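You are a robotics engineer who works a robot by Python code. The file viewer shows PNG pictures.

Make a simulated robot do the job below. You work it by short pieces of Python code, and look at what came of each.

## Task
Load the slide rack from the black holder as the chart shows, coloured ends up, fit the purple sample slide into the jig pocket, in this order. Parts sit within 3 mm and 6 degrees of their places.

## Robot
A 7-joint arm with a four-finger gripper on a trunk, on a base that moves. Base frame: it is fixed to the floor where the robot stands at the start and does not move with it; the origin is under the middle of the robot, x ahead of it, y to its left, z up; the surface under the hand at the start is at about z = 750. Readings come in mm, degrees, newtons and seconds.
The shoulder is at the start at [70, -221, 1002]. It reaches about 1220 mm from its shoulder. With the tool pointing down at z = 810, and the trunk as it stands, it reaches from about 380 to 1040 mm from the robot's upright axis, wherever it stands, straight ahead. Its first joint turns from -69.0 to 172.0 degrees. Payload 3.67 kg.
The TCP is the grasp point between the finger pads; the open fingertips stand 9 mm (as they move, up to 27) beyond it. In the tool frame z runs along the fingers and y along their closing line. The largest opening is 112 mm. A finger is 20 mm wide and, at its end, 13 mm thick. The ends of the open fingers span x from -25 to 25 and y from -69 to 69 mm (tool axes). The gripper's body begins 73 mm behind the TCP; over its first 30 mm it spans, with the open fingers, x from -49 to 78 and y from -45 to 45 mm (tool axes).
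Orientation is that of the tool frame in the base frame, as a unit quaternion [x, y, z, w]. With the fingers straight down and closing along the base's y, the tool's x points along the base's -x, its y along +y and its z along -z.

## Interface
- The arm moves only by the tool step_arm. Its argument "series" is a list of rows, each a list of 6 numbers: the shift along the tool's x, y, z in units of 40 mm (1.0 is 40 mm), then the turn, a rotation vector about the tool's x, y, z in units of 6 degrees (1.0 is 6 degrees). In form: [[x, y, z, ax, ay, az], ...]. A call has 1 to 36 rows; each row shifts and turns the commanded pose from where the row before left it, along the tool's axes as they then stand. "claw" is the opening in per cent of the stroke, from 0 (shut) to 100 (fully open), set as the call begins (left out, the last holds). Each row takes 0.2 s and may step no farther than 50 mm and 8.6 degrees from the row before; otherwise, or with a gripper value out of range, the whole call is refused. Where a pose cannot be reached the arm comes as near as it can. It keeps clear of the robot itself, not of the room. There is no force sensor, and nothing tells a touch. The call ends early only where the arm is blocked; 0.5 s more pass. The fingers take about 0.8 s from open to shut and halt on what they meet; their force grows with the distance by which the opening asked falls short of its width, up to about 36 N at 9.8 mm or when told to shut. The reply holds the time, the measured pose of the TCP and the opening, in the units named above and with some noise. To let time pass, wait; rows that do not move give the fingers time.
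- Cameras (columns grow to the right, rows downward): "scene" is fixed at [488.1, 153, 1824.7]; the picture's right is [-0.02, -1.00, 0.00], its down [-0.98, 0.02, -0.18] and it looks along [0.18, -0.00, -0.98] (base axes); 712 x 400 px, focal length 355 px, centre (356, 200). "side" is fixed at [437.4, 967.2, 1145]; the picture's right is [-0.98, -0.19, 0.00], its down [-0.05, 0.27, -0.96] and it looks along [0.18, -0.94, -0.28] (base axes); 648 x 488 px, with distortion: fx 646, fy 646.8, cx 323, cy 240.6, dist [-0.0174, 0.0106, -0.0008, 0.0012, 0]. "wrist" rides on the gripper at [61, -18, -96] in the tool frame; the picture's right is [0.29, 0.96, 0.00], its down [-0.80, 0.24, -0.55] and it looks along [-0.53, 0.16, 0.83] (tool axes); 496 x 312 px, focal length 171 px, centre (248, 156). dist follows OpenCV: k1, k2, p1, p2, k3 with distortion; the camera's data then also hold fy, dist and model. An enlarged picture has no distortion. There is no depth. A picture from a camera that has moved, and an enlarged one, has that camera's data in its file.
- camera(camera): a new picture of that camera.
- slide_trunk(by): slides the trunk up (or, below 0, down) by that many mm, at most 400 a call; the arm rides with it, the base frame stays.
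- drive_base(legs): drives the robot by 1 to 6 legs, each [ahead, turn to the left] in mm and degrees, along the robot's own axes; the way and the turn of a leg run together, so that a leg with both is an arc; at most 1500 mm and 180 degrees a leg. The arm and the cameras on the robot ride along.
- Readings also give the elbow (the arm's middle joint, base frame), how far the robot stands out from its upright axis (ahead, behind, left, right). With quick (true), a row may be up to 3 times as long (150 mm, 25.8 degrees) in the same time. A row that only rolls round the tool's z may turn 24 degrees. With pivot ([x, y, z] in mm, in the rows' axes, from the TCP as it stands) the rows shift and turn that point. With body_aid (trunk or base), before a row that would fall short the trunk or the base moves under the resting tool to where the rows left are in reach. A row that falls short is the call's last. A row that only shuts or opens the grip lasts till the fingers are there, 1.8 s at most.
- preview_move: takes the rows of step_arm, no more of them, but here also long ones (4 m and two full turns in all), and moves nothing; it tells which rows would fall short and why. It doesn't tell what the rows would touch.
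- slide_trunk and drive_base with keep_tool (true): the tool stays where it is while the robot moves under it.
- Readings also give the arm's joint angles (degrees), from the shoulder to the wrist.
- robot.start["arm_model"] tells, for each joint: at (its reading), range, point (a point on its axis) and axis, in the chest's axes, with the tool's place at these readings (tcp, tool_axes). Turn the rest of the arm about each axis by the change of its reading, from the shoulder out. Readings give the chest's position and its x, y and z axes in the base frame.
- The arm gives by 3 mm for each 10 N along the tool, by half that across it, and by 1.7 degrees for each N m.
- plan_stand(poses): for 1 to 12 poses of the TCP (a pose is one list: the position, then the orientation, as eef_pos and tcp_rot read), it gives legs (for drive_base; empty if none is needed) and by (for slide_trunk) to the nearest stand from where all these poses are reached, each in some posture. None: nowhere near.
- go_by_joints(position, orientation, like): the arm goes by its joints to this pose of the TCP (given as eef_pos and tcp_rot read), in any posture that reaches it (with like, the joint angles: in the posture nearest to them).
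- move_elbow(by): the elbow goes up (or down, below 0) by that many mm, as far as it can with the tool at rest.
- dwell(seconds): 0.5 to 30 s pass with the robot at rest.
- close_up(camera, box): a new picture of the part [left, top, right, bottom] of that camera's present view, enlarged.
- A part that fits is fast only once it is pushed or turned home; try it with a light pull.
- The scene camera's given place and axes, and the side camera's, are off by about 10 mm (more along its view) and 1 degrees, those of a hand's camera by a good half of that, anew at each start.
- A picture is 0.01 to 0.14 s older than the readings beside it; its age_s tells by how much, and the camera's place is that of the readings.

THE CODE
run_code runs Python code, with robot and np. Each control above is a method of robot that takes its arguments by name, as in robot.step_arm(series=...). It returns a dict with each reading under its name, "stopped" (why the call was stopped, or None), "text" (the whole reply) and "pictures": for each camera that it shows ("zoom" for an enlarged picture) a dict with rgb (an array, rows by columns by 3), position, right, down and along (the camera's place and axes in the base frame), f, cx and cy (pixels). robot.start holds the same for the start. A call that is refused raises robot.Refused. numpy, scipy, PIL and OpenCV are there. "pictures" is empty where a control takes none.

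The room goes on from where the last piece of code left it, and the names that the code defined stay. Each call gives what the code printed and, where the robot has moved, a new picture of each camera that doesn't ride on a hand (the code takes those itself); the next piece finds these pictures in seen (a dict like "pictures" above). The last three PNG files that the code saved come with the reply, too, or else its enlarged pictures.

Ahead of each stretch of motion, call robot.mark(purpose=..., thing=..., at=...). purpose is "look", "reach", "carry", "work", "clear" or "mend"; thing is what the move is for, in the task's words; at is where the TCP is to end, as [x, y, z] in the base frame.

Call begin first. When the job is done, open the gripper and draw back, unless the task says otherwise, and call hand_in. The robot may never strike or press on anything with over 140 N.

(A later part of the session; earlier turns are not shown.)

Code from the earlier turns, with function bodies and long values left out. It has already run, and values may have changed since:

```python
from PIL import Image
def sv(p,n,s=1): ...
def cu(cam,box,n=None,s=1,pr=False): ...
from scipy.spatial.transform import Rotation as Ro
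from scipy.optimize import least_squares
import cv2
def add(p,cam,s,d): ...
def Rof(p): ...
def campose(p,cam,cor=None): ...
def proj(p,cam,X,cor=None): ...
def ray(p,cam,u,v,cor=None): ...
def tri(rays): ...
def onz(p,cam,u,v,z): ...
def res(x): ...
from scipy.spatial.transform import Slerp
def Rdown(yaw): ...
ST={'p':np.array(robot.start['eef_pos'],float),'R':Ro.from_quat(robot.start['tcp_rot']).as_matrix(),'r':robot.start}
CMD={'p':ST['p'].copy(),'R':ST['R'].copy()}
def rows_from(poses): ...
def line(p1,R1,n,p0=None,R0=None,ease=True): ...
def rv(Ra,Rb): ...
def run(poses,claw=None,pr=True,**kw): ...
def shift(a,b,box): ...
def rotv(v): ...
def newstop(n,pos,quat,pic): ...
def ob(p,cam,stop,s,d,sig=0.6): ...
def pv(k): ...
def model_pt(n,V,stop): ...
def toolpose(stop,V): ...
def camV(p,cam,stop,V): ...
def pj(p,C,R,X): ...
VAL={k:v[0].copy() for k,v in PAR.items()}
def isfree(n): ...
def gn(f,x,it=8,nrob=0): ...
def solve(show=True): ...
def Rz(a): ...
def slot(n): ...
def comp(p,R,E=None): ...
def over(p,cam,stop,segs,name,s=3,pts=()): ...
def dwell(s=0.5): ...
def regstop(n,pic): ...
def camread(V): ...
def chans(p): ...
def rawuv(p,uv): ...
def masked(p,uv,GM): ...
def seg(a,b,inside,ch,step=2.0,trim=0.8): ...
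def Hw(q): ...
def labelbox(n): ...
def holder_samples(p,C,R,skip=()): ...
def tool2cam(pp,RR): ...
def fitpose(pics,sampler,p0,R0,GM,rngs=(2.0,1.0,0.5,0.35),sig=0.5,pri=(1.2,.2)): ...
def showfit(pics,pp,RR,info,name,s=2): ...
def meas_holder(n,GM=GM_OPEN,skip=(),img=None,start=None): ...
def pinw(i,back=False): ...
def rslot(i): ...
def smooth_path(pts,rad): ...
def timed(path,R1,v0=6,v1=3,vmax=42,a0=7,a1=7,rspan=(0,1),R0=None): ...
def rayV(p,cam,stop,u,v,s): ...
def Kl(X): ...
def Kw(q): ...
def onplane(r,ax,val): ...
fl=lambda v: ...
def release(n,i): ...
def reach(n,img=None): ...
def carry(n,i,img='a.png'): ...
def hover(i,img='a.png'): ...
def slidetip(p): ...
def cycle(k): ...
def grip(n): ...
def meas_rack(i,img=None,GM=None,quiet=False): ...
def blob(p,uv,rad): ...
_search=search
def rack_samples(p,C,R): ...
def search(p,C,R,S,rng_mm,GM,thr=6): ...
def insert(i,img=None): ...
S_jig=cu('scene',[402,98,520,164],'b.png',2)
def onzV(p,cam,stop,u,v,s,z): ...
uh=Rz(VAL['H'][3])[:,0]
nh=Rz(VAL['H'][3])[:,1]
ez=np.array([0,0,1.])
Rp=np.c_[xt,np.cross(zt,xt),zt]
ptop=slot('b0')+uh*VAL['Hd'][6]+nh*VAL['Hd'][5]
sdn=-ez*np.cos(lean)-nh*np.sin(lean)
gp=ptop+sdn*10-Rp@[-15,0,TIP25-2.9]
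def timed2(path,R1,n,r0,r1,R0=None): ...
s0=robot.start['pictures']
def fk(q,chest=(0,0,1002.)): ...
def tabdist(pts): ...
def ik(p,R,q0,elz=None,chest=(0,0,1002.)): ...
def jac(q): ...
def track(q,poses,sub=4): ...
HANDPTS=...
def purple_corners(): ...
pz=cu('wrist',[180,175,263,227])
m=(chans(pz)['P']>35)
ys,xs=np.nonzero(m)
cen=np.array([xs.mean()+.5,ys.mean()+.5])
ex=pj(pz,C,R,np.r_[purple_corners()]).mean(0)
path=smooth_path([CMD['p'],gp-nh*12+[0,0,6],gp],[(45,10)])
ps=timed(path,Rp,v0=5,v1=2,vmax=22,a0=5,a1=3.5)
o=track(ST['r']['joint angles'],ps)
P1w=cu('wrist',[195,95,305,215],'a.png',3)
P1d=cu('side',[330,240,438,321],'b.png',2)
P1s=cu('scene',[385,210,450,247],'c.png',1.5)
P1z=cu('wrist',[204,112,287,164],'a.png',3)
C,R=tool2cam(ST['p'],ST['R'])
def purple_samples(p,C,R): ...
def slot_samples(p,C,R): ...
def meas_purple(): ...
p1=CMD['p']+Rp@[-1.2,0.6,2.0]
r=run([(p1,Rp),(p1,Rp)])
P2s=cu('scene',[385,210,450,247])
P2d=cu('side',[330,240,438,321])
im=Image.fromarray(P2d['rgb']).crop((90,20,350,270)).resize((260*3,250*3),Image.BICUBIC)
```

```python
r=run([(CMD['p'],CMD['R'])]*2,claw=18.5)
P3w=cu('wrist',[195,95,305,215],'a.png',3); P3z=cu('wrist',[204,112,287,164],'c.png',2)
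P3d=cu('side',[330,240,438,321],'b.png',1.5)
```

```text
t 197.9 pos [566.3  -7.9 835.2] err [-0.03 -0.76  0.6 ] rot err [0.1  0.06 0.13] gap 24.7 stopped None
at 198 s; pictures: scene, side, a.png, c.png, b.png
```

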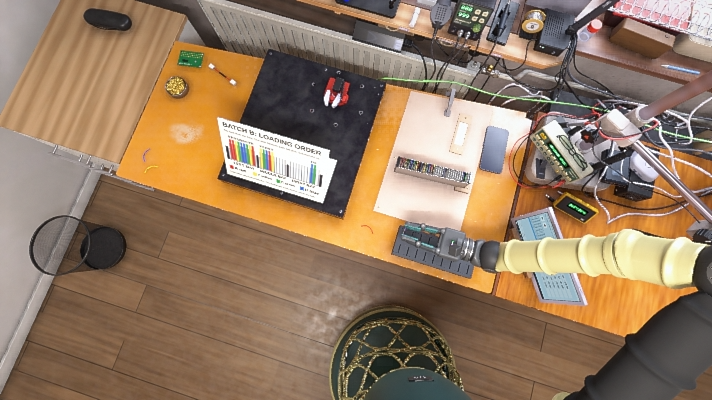

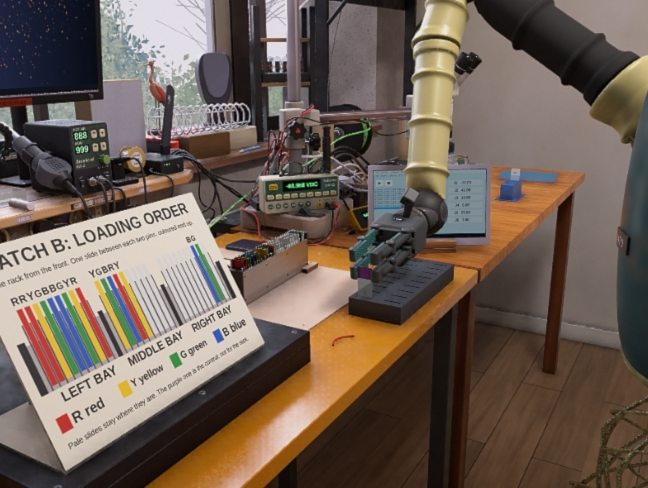

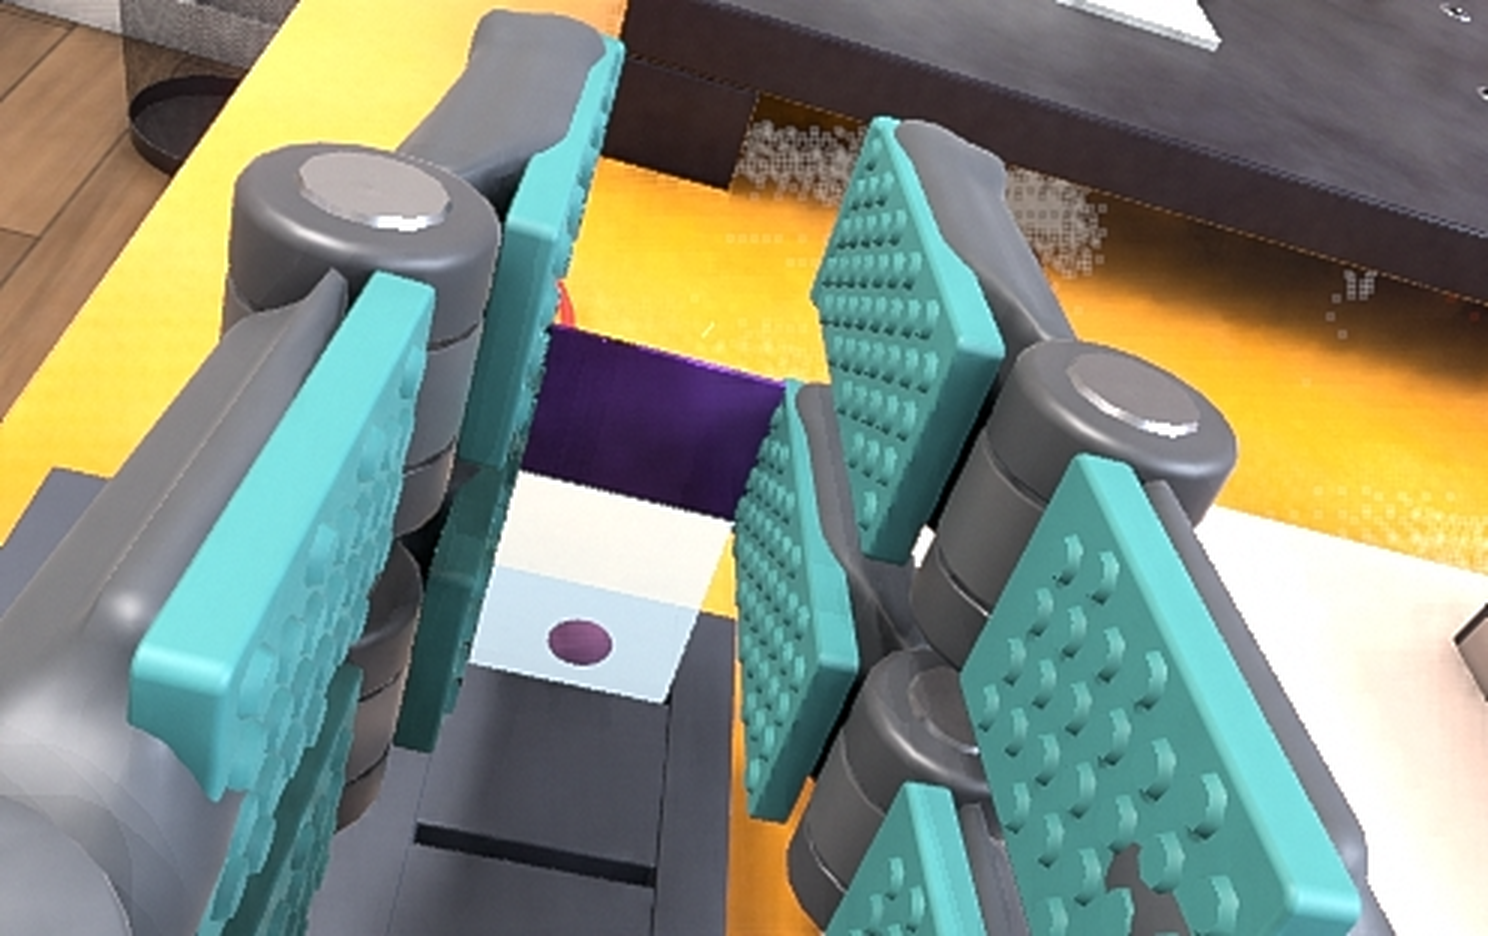

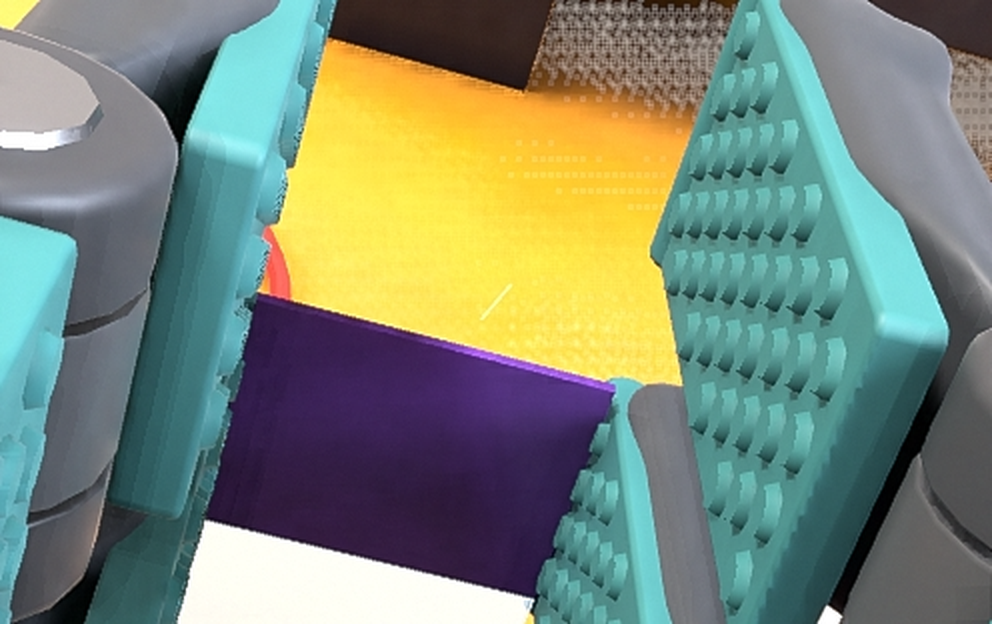

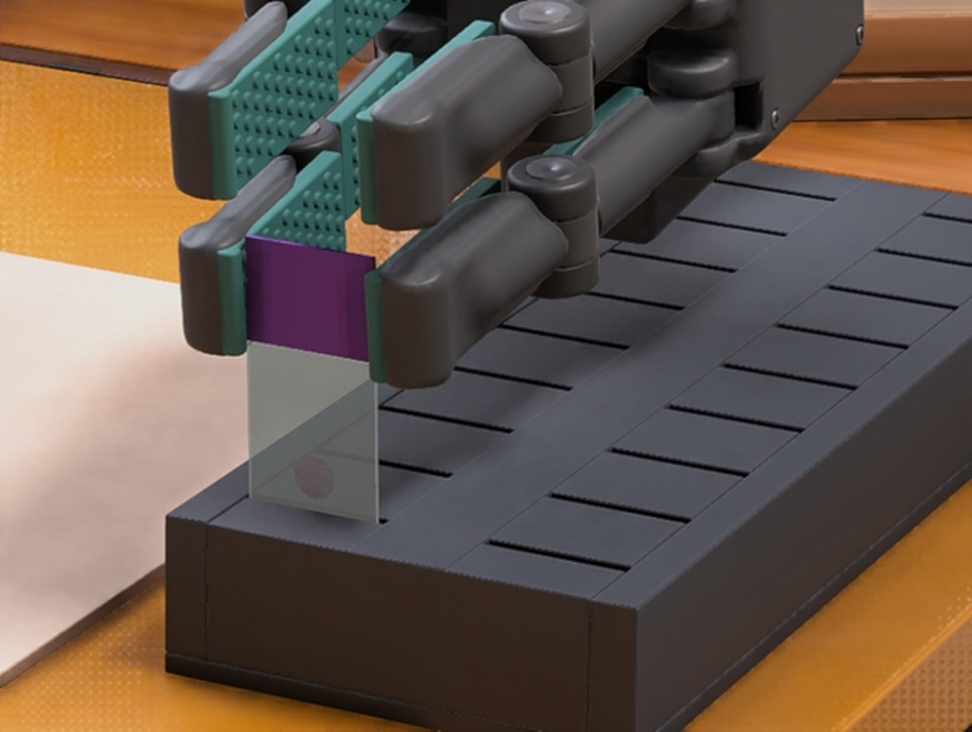

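```python
post=tri([rayV(s0['scene'],'scene','s0',622,128,1),rayV(s0['side'],'side','s0',296,125,1)]); print('post clamp',post)
print('multimeter top-left corner',tri([rayV(s0['scene'],'scene','s0',552,120,1),rayV(s0['side'],'side','s0',259,178,1)]))
JC=np.array([887.5,-193.3,757.]); JY=-18.8
PS={'top':np.array([-4.1,0,23.7]),'dir':np.array([-0.9962,0,0.087])}
Rj=Rdown(JY); cen=PS['top']+37.5*PS['dir']
hj=JC-Rj@cen; hj[2]=JC[2]+28.3+16; print('hover',hj)
p0=CMD['p'].copy(); up=ez*np.cos(np.radians(1.4))+nh*np.sin(np.radians(1.4))
pre=[(p0+up*z,CMD['R']) for z in(2.5,8,16,26,38)]
path=smooth_path([pre[-1][0],p0+up*135,hj+[-25,8,130],hj+[0,0,55],hj],[(60,70),(70,40),(30,25)])
def timed3(path,R1,n,r0,r1,R0,v0):
    s=np.r_[0,np.cumsum(np.linalg.norm(np.diff(path,axis=0),axis=1))]; t=np.arange(1,n+1)/n
    v=np.minimum(1,np.minimum(v0+t*3,0.08+(1-t)*3.2)); q=np.cumsum(v)/v.sum()*s[-1]
    a=0.2; u=np.clip((t-r0)/(r1-r0),0,1); fr=np.where(u<a,u*u/(2*a),np.where(u>1-a,1-a-(1-u)**2/(2*a),u-a/2))/(1-a); sl=Slerp([0,1],Ro.from_matrix([R0,R1]))
    return [(np.array([np.interp(k,s,path[:,j]) for j in range(3)]),sl(min(1,f)).as_matrix()) for k,f in zip(q,fr)]
ps=pre+timed3(path,Rj,29,0.03,0.78,CMD['R'],0.5); rows=np.array(rows_from(ps)); print(len(ps),np.linalg.norm(rows[:,:3],axis=1).max()*40,np.linalg.norm(rows[:,3:],axis=1).max()*6)
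o=track(ST['r']['joint angles'],ps)
SLP=np.array([PS['top']+PS['dir']*l+[0,y,0] for l in(0,75) for y in(-12.5,12.5)])
for (p_,R_),q in list(zip(ps,o))[4::2]+[(ps[-1],o[-1])]:
    pts=fk(q)[2]; al=p_+np.r_[SLP,HANDPTS,[[85,-18,-96],[85,-18,-75]]]@R_.T; kl=np.array([Kl(a) for a in al]); near=(np.abs(kl[:,0])<45)&(kl[:,1]<30)&(kl[:,1]>-240)
    print(p_.round(0),q.round(0),'elbow',pts[3].round(0),'tab',round(tabdist(pts)),'low',round(al[:,2].min()),'over rack',round(kl[near,2].min()) if near.any() else '-')
print(robot.preview_move(series=rows_from(ps))['text'])
```

```text
post clamp [ 808.29 -523.83  988.48]
multimeter top-left corner [ 873.17 -414.2   882.2 ]
hover [ 848.25 -179.94  801.3 ]
34 21.113227514249854 6.641781512431801
[567.  -6. 873.] [137.  24.  14. 137. 104. -56.  -5.] elbow [ 422. -424. 1329.] tab 140 low 790 over rack -
[567.  -6. 900.] [141.  24.  14. 137. 103. -54.  -1.] elbow [ 398. -425. 1353.] tab 153 low 818 over rack -
[571.  -7. 936.] [148.  23.  13. 136.  96. -50.   7.] elbow [ 358. -415. 1391.] tab 168 low 852 over rack -
[598. -24. 960.] [153.  19.  10. 129.  79. -50.  19.] elbow [ 329. -382. 1425.] tab 171 low 875 over rack -
[634. -47. 960.] [153.  13.   6. 121.  65. -54.  25.] elbow [ 334. -336. 1437.] tab 178 low 876 over rack 162
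[669. -70. 954.] [151.   8.   3. 113.  55. -58.  27.] elbow [ 348. -293. 1437.] tab 204 low 874 over rack 53
[704. -93. 949.] [150.   4.   1. 106.  46. -61.  26.] elbow [ 364. -254. 1431.] tab 241 low 875 over rack 47
[ 739. -116.  944.] [147.  -0.  -2.  99.  38. -63.  23.] elbow [ 381. -220. 1420.] tab 278 low 878 over rack 50
[ 774. -139.  939.] [145.  -4.  -4.  93.  30. -63.  20.] elbow [ 397. -190. 1407.] tab 311 low 883 over rack 70
[ 808. -161.  927.] [142.  -7.  -6.  88.  24. -62.  15.] elbow [ 414. -162. 1389.] tab 333 low 882 over rack 72
[ 834. -175.  898.] [139. -10.  -8.  86.  19. -57.  11.] elbow [ 432. -138. 1368.] tab 334 low 863 over rack 149
[ 845. -179.  862.] [137. -11.  -8.  86.  18. -52.  10.] elbow [ 447. -126. 1349.] tab 321 low 831 over rack 109
[ 848. -180.  833.] [134. -11.  -8.  86.  18. -50.   9.] elbow [ 460. -127. 1334.] tab 308 low 803 over rack 80
[ 848. -180.  813.] [133. -11.  -8.  86.  18. -49.   9.] elbow [ 468. -127. 1325.] tab 299 low 783 over rack 60
[ 848. -180.  803.] [132. -11.  -8.  86.  18. -48.   9.] elbow [ 472. -128. 1320.] tab 294 low 773 over rack 50
[ 848. -180.  801.] [132. -11.  -8.  86.  18. -48.   9.] elbow [ 473. -128. 1319.] tab 294 low 771 over rack 48
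every row is in reach
at 198 s; pictures: scene, side
```

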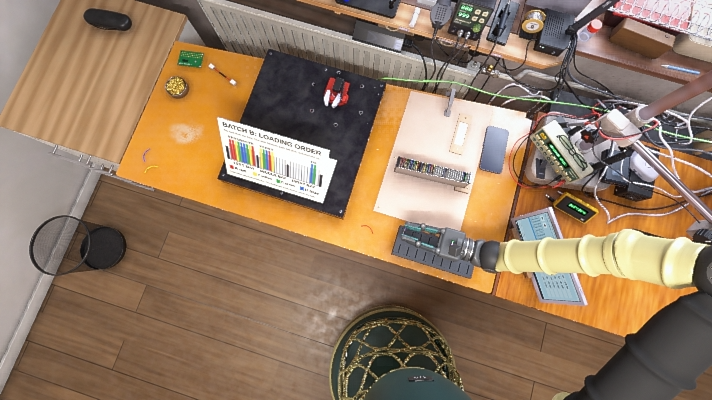

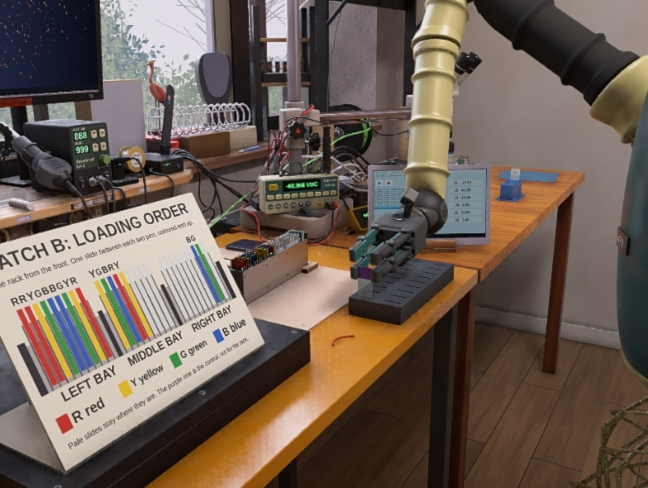

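```python
robot.mark(purpose='carry',thing='purple sample slide',at=fl(hj-[0,0,15]))
r=run(pre)
P4w=cu('wrist',[195,125,275,215],'a.png',3); P4z=cu('wrist',[204,112,287,164]); P4y=cu('wrist',[190,160,273,212],'c.png',3)
P4d=cu('side',[330,222,438,303],'b.png',2); print(shift(P3z,P4z,(140,160,290,300)))
```

```text
t 199.4 pos [566.2  -5.3 873.1] err [-0.42  0.96  0.51] rot err [ 0.1   0.05 -0.1 ] gap 24.7 stopped None
(array([ 0.03, -0.02], dtype=float32), 0.9971653819084167)
at 199 s; pictures: scene, side, a.png, c.png, b.png
```

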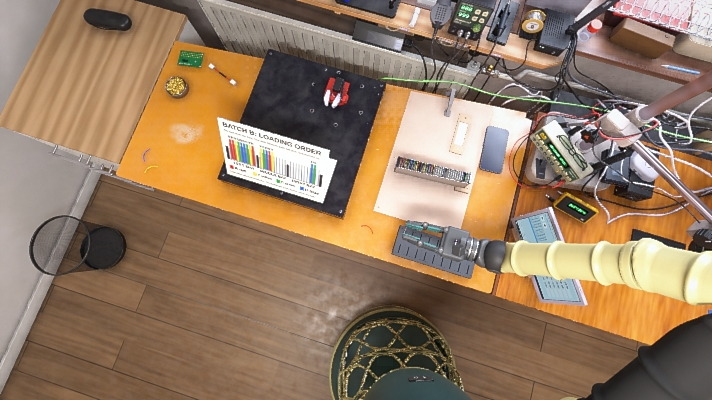

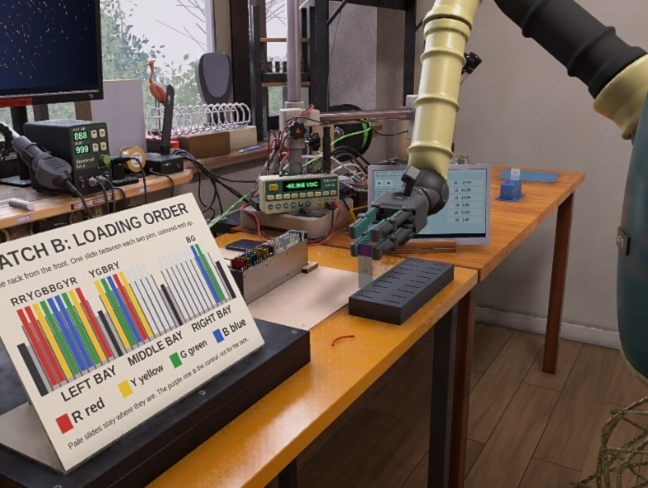

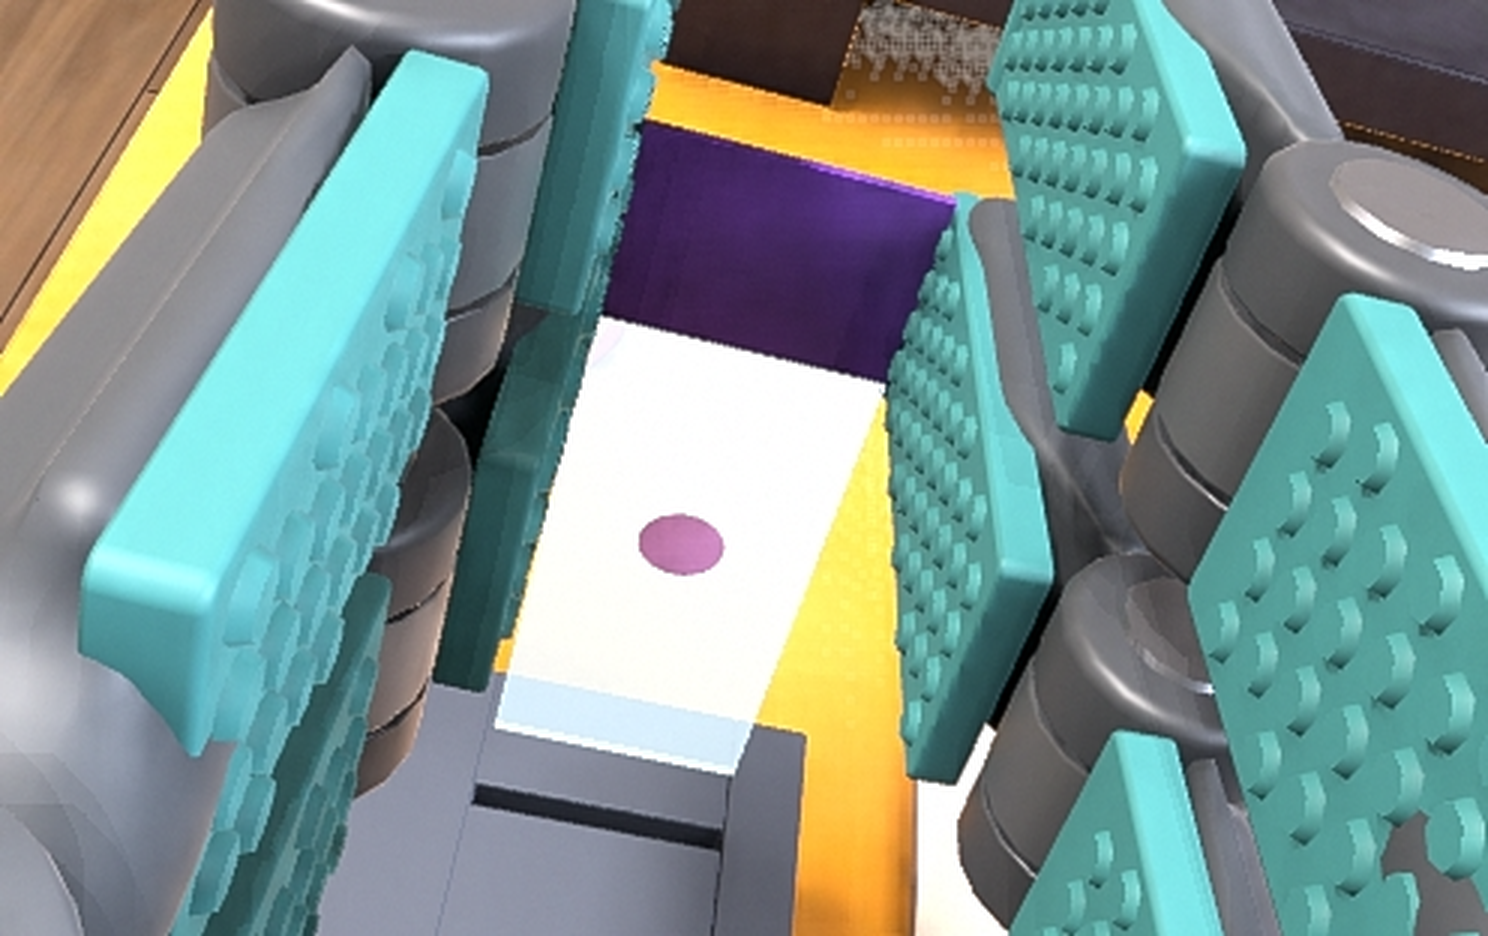

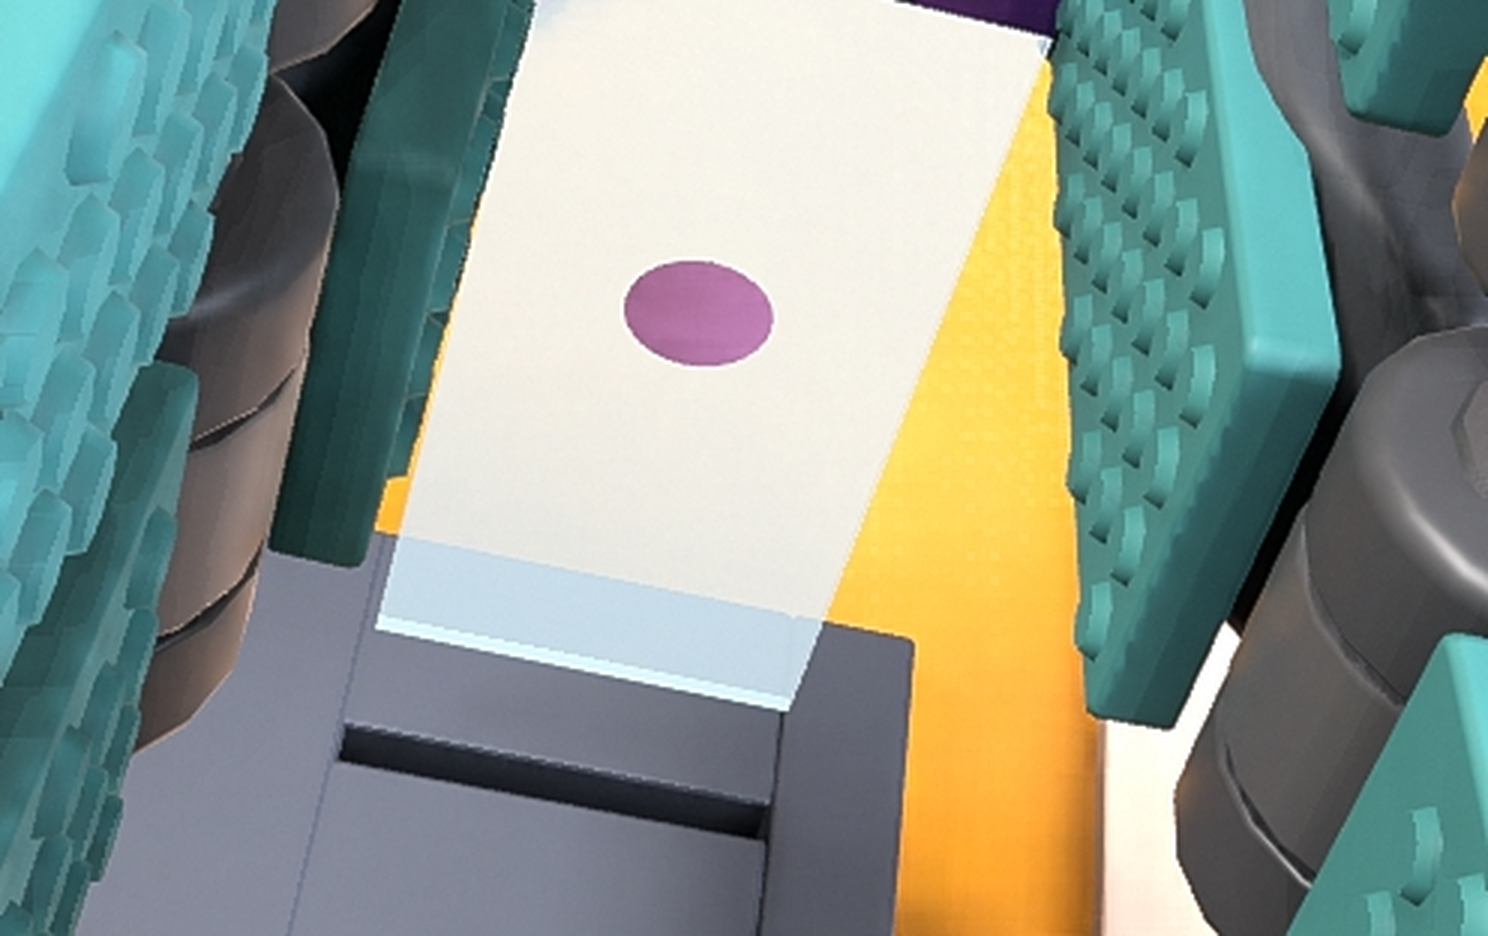

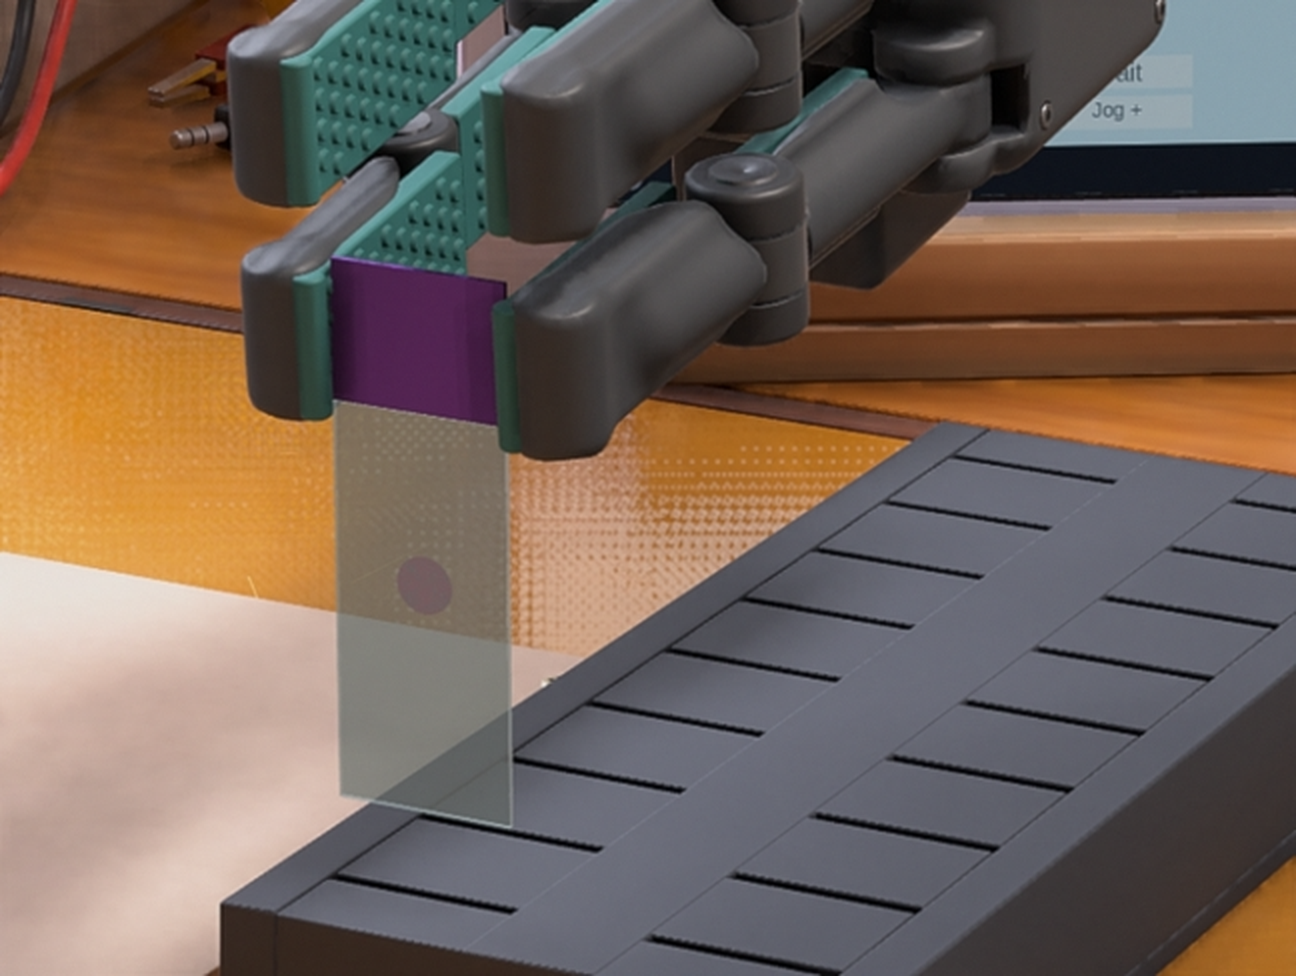

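```python
Ct,Rt=tool2cam(np.zeros(3),np.eye(3))
def slide_frame(x):  # origin: middle of coloured end; axes in the tool frame (x along tool x)
    return np.array([-4.1,0,23.7])+x[:3], rotv(x[3:])@rotv([0,5.0,0])
def sp(x,q): o,Rs=slide_frame(x); return o+np.asarray(q,float)@Rs.T
x=np.zeros(6)
EDG=[(P4z,[0,-11,.55],[0,11,.55],[-5,0,.55],'dark'),(P4z,[-20,-11,-.55],[-20,11,-.55],[-15,0,-.55],'dark'),
     (P4y,[-75,-12,-.5],[-75,12,-.5],[-70,0,-.5],'lit'),(P4y,[-25,12.5,-.5],[-66,12.5,-.5],[-45,0,-.5],'hold'),(P4y,[-69,12.5,-.5],[-75,12.5,-.5],[-72,0,-.5],'lit'),
     (P4y,[-69,-12.5,-.5],[-75,-12.5,-.5],[-72,0,-.5],'lit'),(P4y,[-58,-12.5,-.5],[-64,-12.5,-.5],[-61,0,-.5],'hold')]
for rg in(1.5,0.8,0.4):
    M=[]
    for p,a,b,ins,ch in EDG:
        o,Rs=slide_frame(x); m=_search(p,Ct,Rt,seg(sp(x,a),sp(x,b),sp(x,ins),ch,1.5,0.5),rg,None)
        M+=[(p,Rs.T@(X-o),n,q) for X,n,q in m]
    f=lambda x:np.r_[[(pj(p,Ct,Rt,sp(x,L))-q)@n/0.3 for p,L,n,q in M],x/[1,1,.7,.5,.7,1]]
    s=least_squares(f,x,loss='soft_l1'); x=s.x
print(len(M),np.median(np.abs(s.fun))*.3,x); XS=x.copy()
for q in([0,0,0],[-75,0,0],[-75,12.5,0],[-75,-12.5,0]): print(q,sp(x,q))
cen=sp(x,[-37.5,0,0]); ax=slide_frame(x)[1][:,0]; dyaw=np.degrees(np.arctan2(ax[1],ax[0])); print('yaw in tool',dyaw)
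Rj=Rdown(JY+dyaw); print((Rj@-ax),Rz(JY)[:,0])
hj=JC-Rj@cen; hj[2]=JC[2]+28.3+15
path=smooth_path([CMD['p'],p0+up*130,hj+[-25,8,125],hj+[0,0,55],hj],[(60,70),(70,40),(30,25)])
ps=timed3(path,Rj,28,0.05,0.8,CMD['R'],0.25); o=track(ST['r']['joint angles'],ps); print(min(tabdist(fk(q)[2]) for q in o),o[-1].round(0))
r=run(ps+[ps[-1]]); print(r['joint angles'],r['elbow'])
J1w=cu('wrist',[190,90,300,230],'a.png',3); J1z=cu('wrist',[204,95,287,147],'b.png',3); J1y=cu('wrist',[185,165,268,217],'c.png',3)
```

```text
60 0.03972826516496659 [ 0.06  0.13 -0.74 -0.27 -0.22 -0.  ]
[0, 0, 0] [-4.04  0.13 22.96]
[-75, 0, 0] [-78.78   0.16  29.2 ]
[-75, 12.5, 0] [-78.78  12.66  29.14]
[-75, -12.5, 0] [-78.78 -12.34  29.26]
yaw in tool -0.027764295329248213
[ 0.94 -0.32 -0.08] [ 0.95 -0.32  0.  ]
143.9653419494698 [132. -11.  -8.  86.  19. -48.   9.]
t 205.5 pos [ 849.3 -180.   800.7] err [1.04 0.07 0.4 ] rot err [-0.09  0.13  0.19] gap 24.7 stopped None
[132.2, -11.1, -8.1, 86.3, 18.1, -47.9, 9.0] [473.6, -129.4, 1319.3]
at 206 s; pictures: scene, side, a.png, b.png, c.png
```

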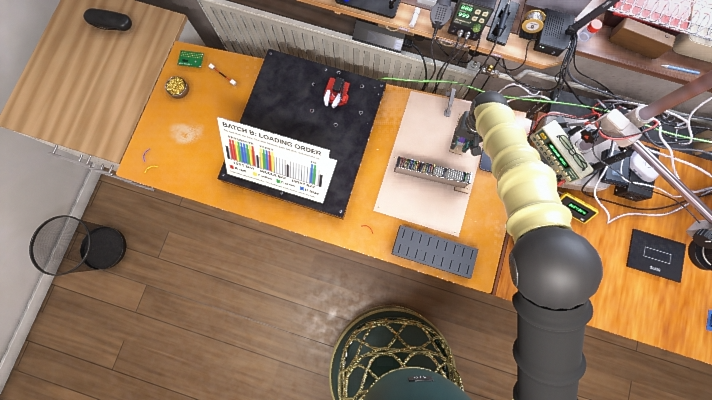

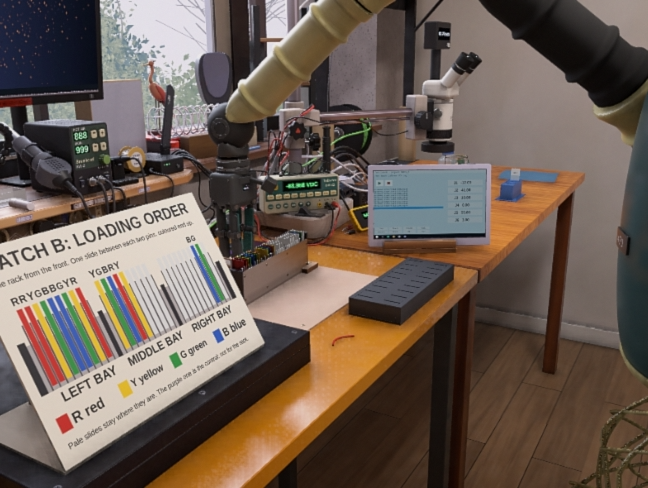

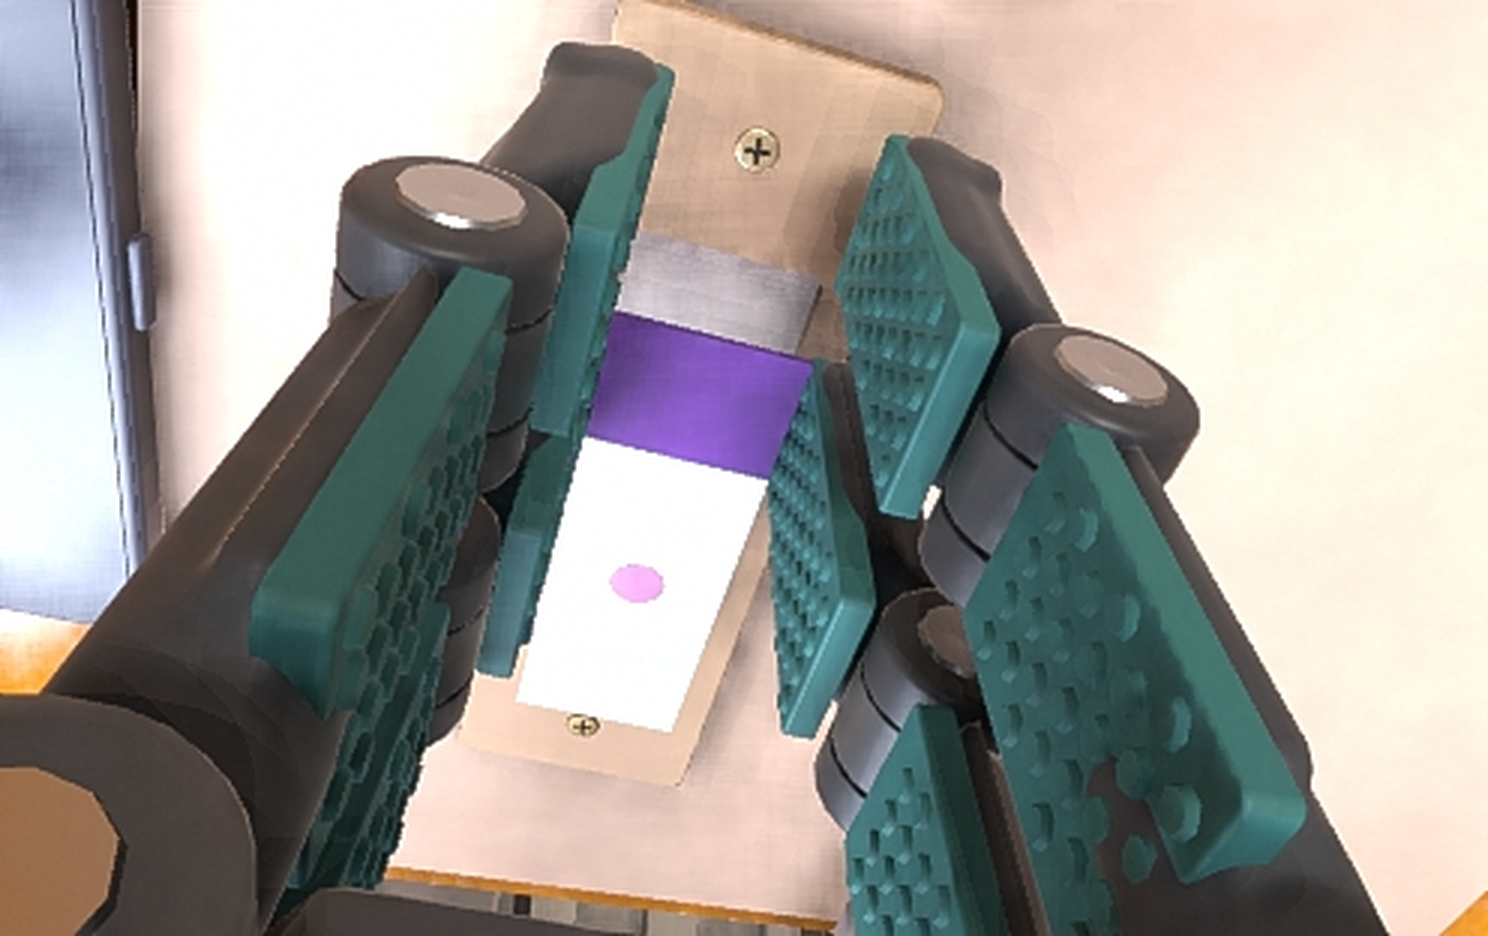

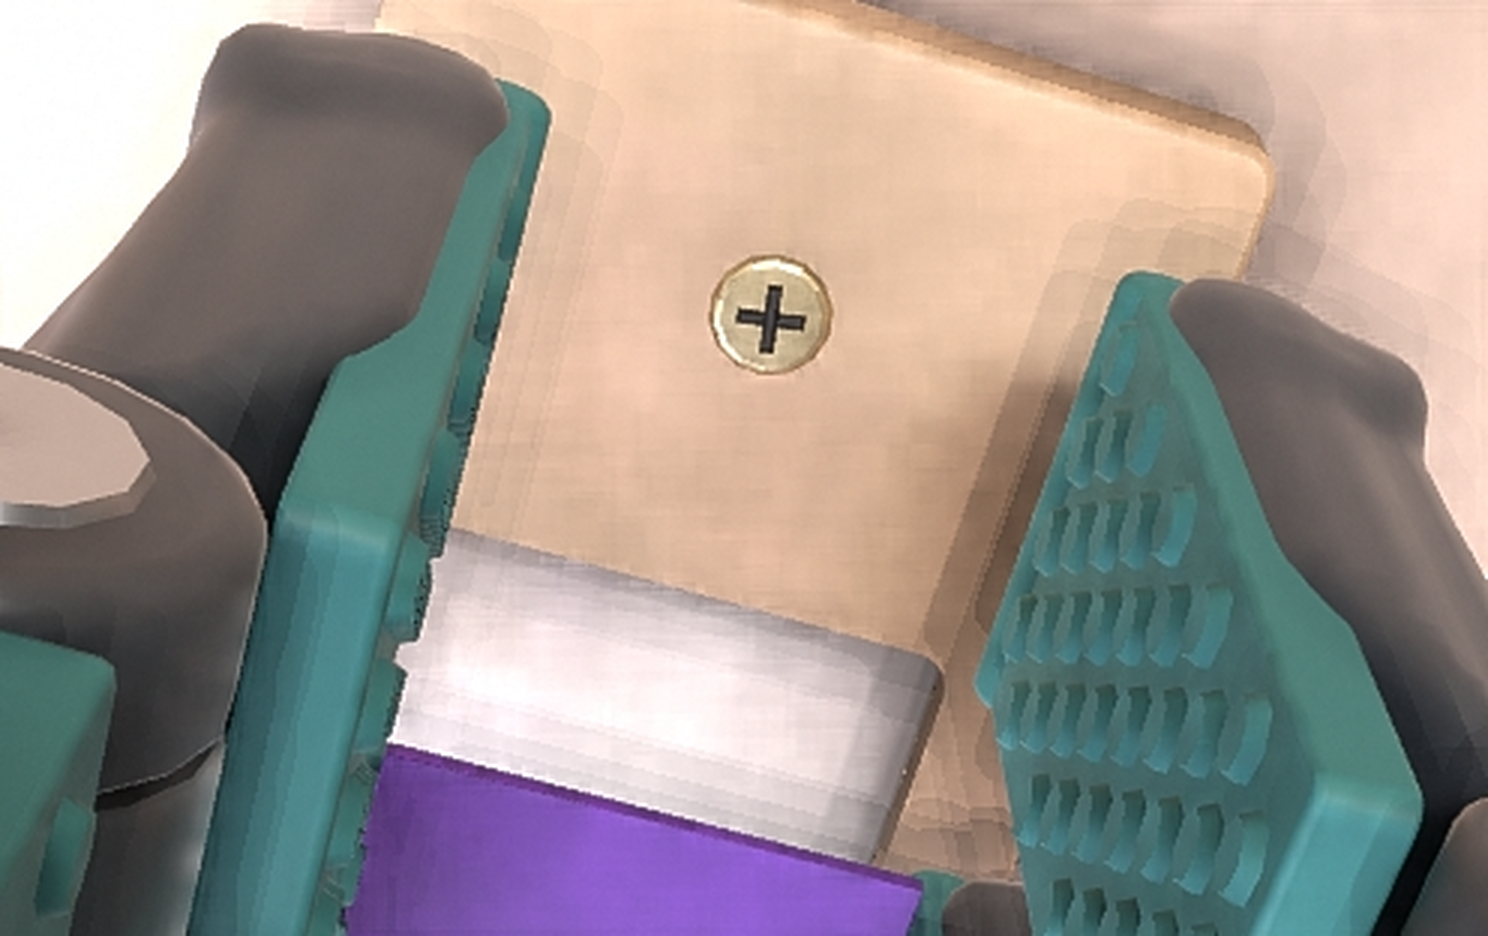

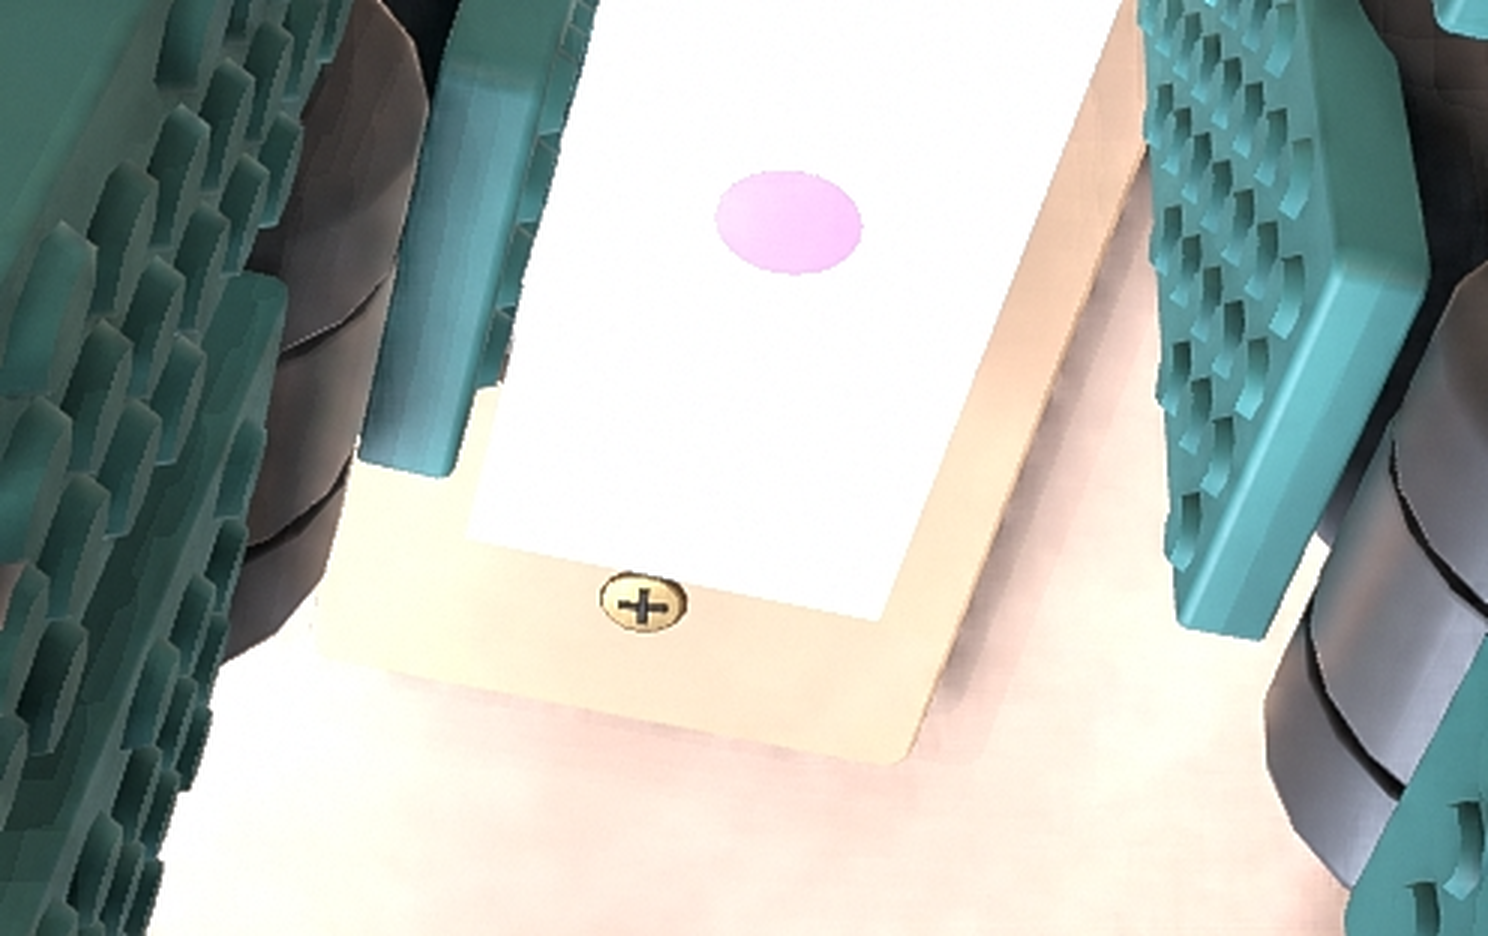

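```python
J1d=cu('side',[185,215,293,296],'a.png',2)
J1f=cu('wrist',[150,0,400,157],'b.png',3)
im=Image.fromarray(S_jig['rgb']).crop((270,80,440,360)).resize((170*4,280*4),Image.BICUBIC); im.save('c.png')
pz=cu('wrist',[204,112,287,164]); print(shift(P3z,pz,(140,160,290,300)))
```

```text
(array([-25.19,  -7.03], dtype=float32), 0.8877652883529663)
at 206 s; pictures: a.png, b.png, c.png
```

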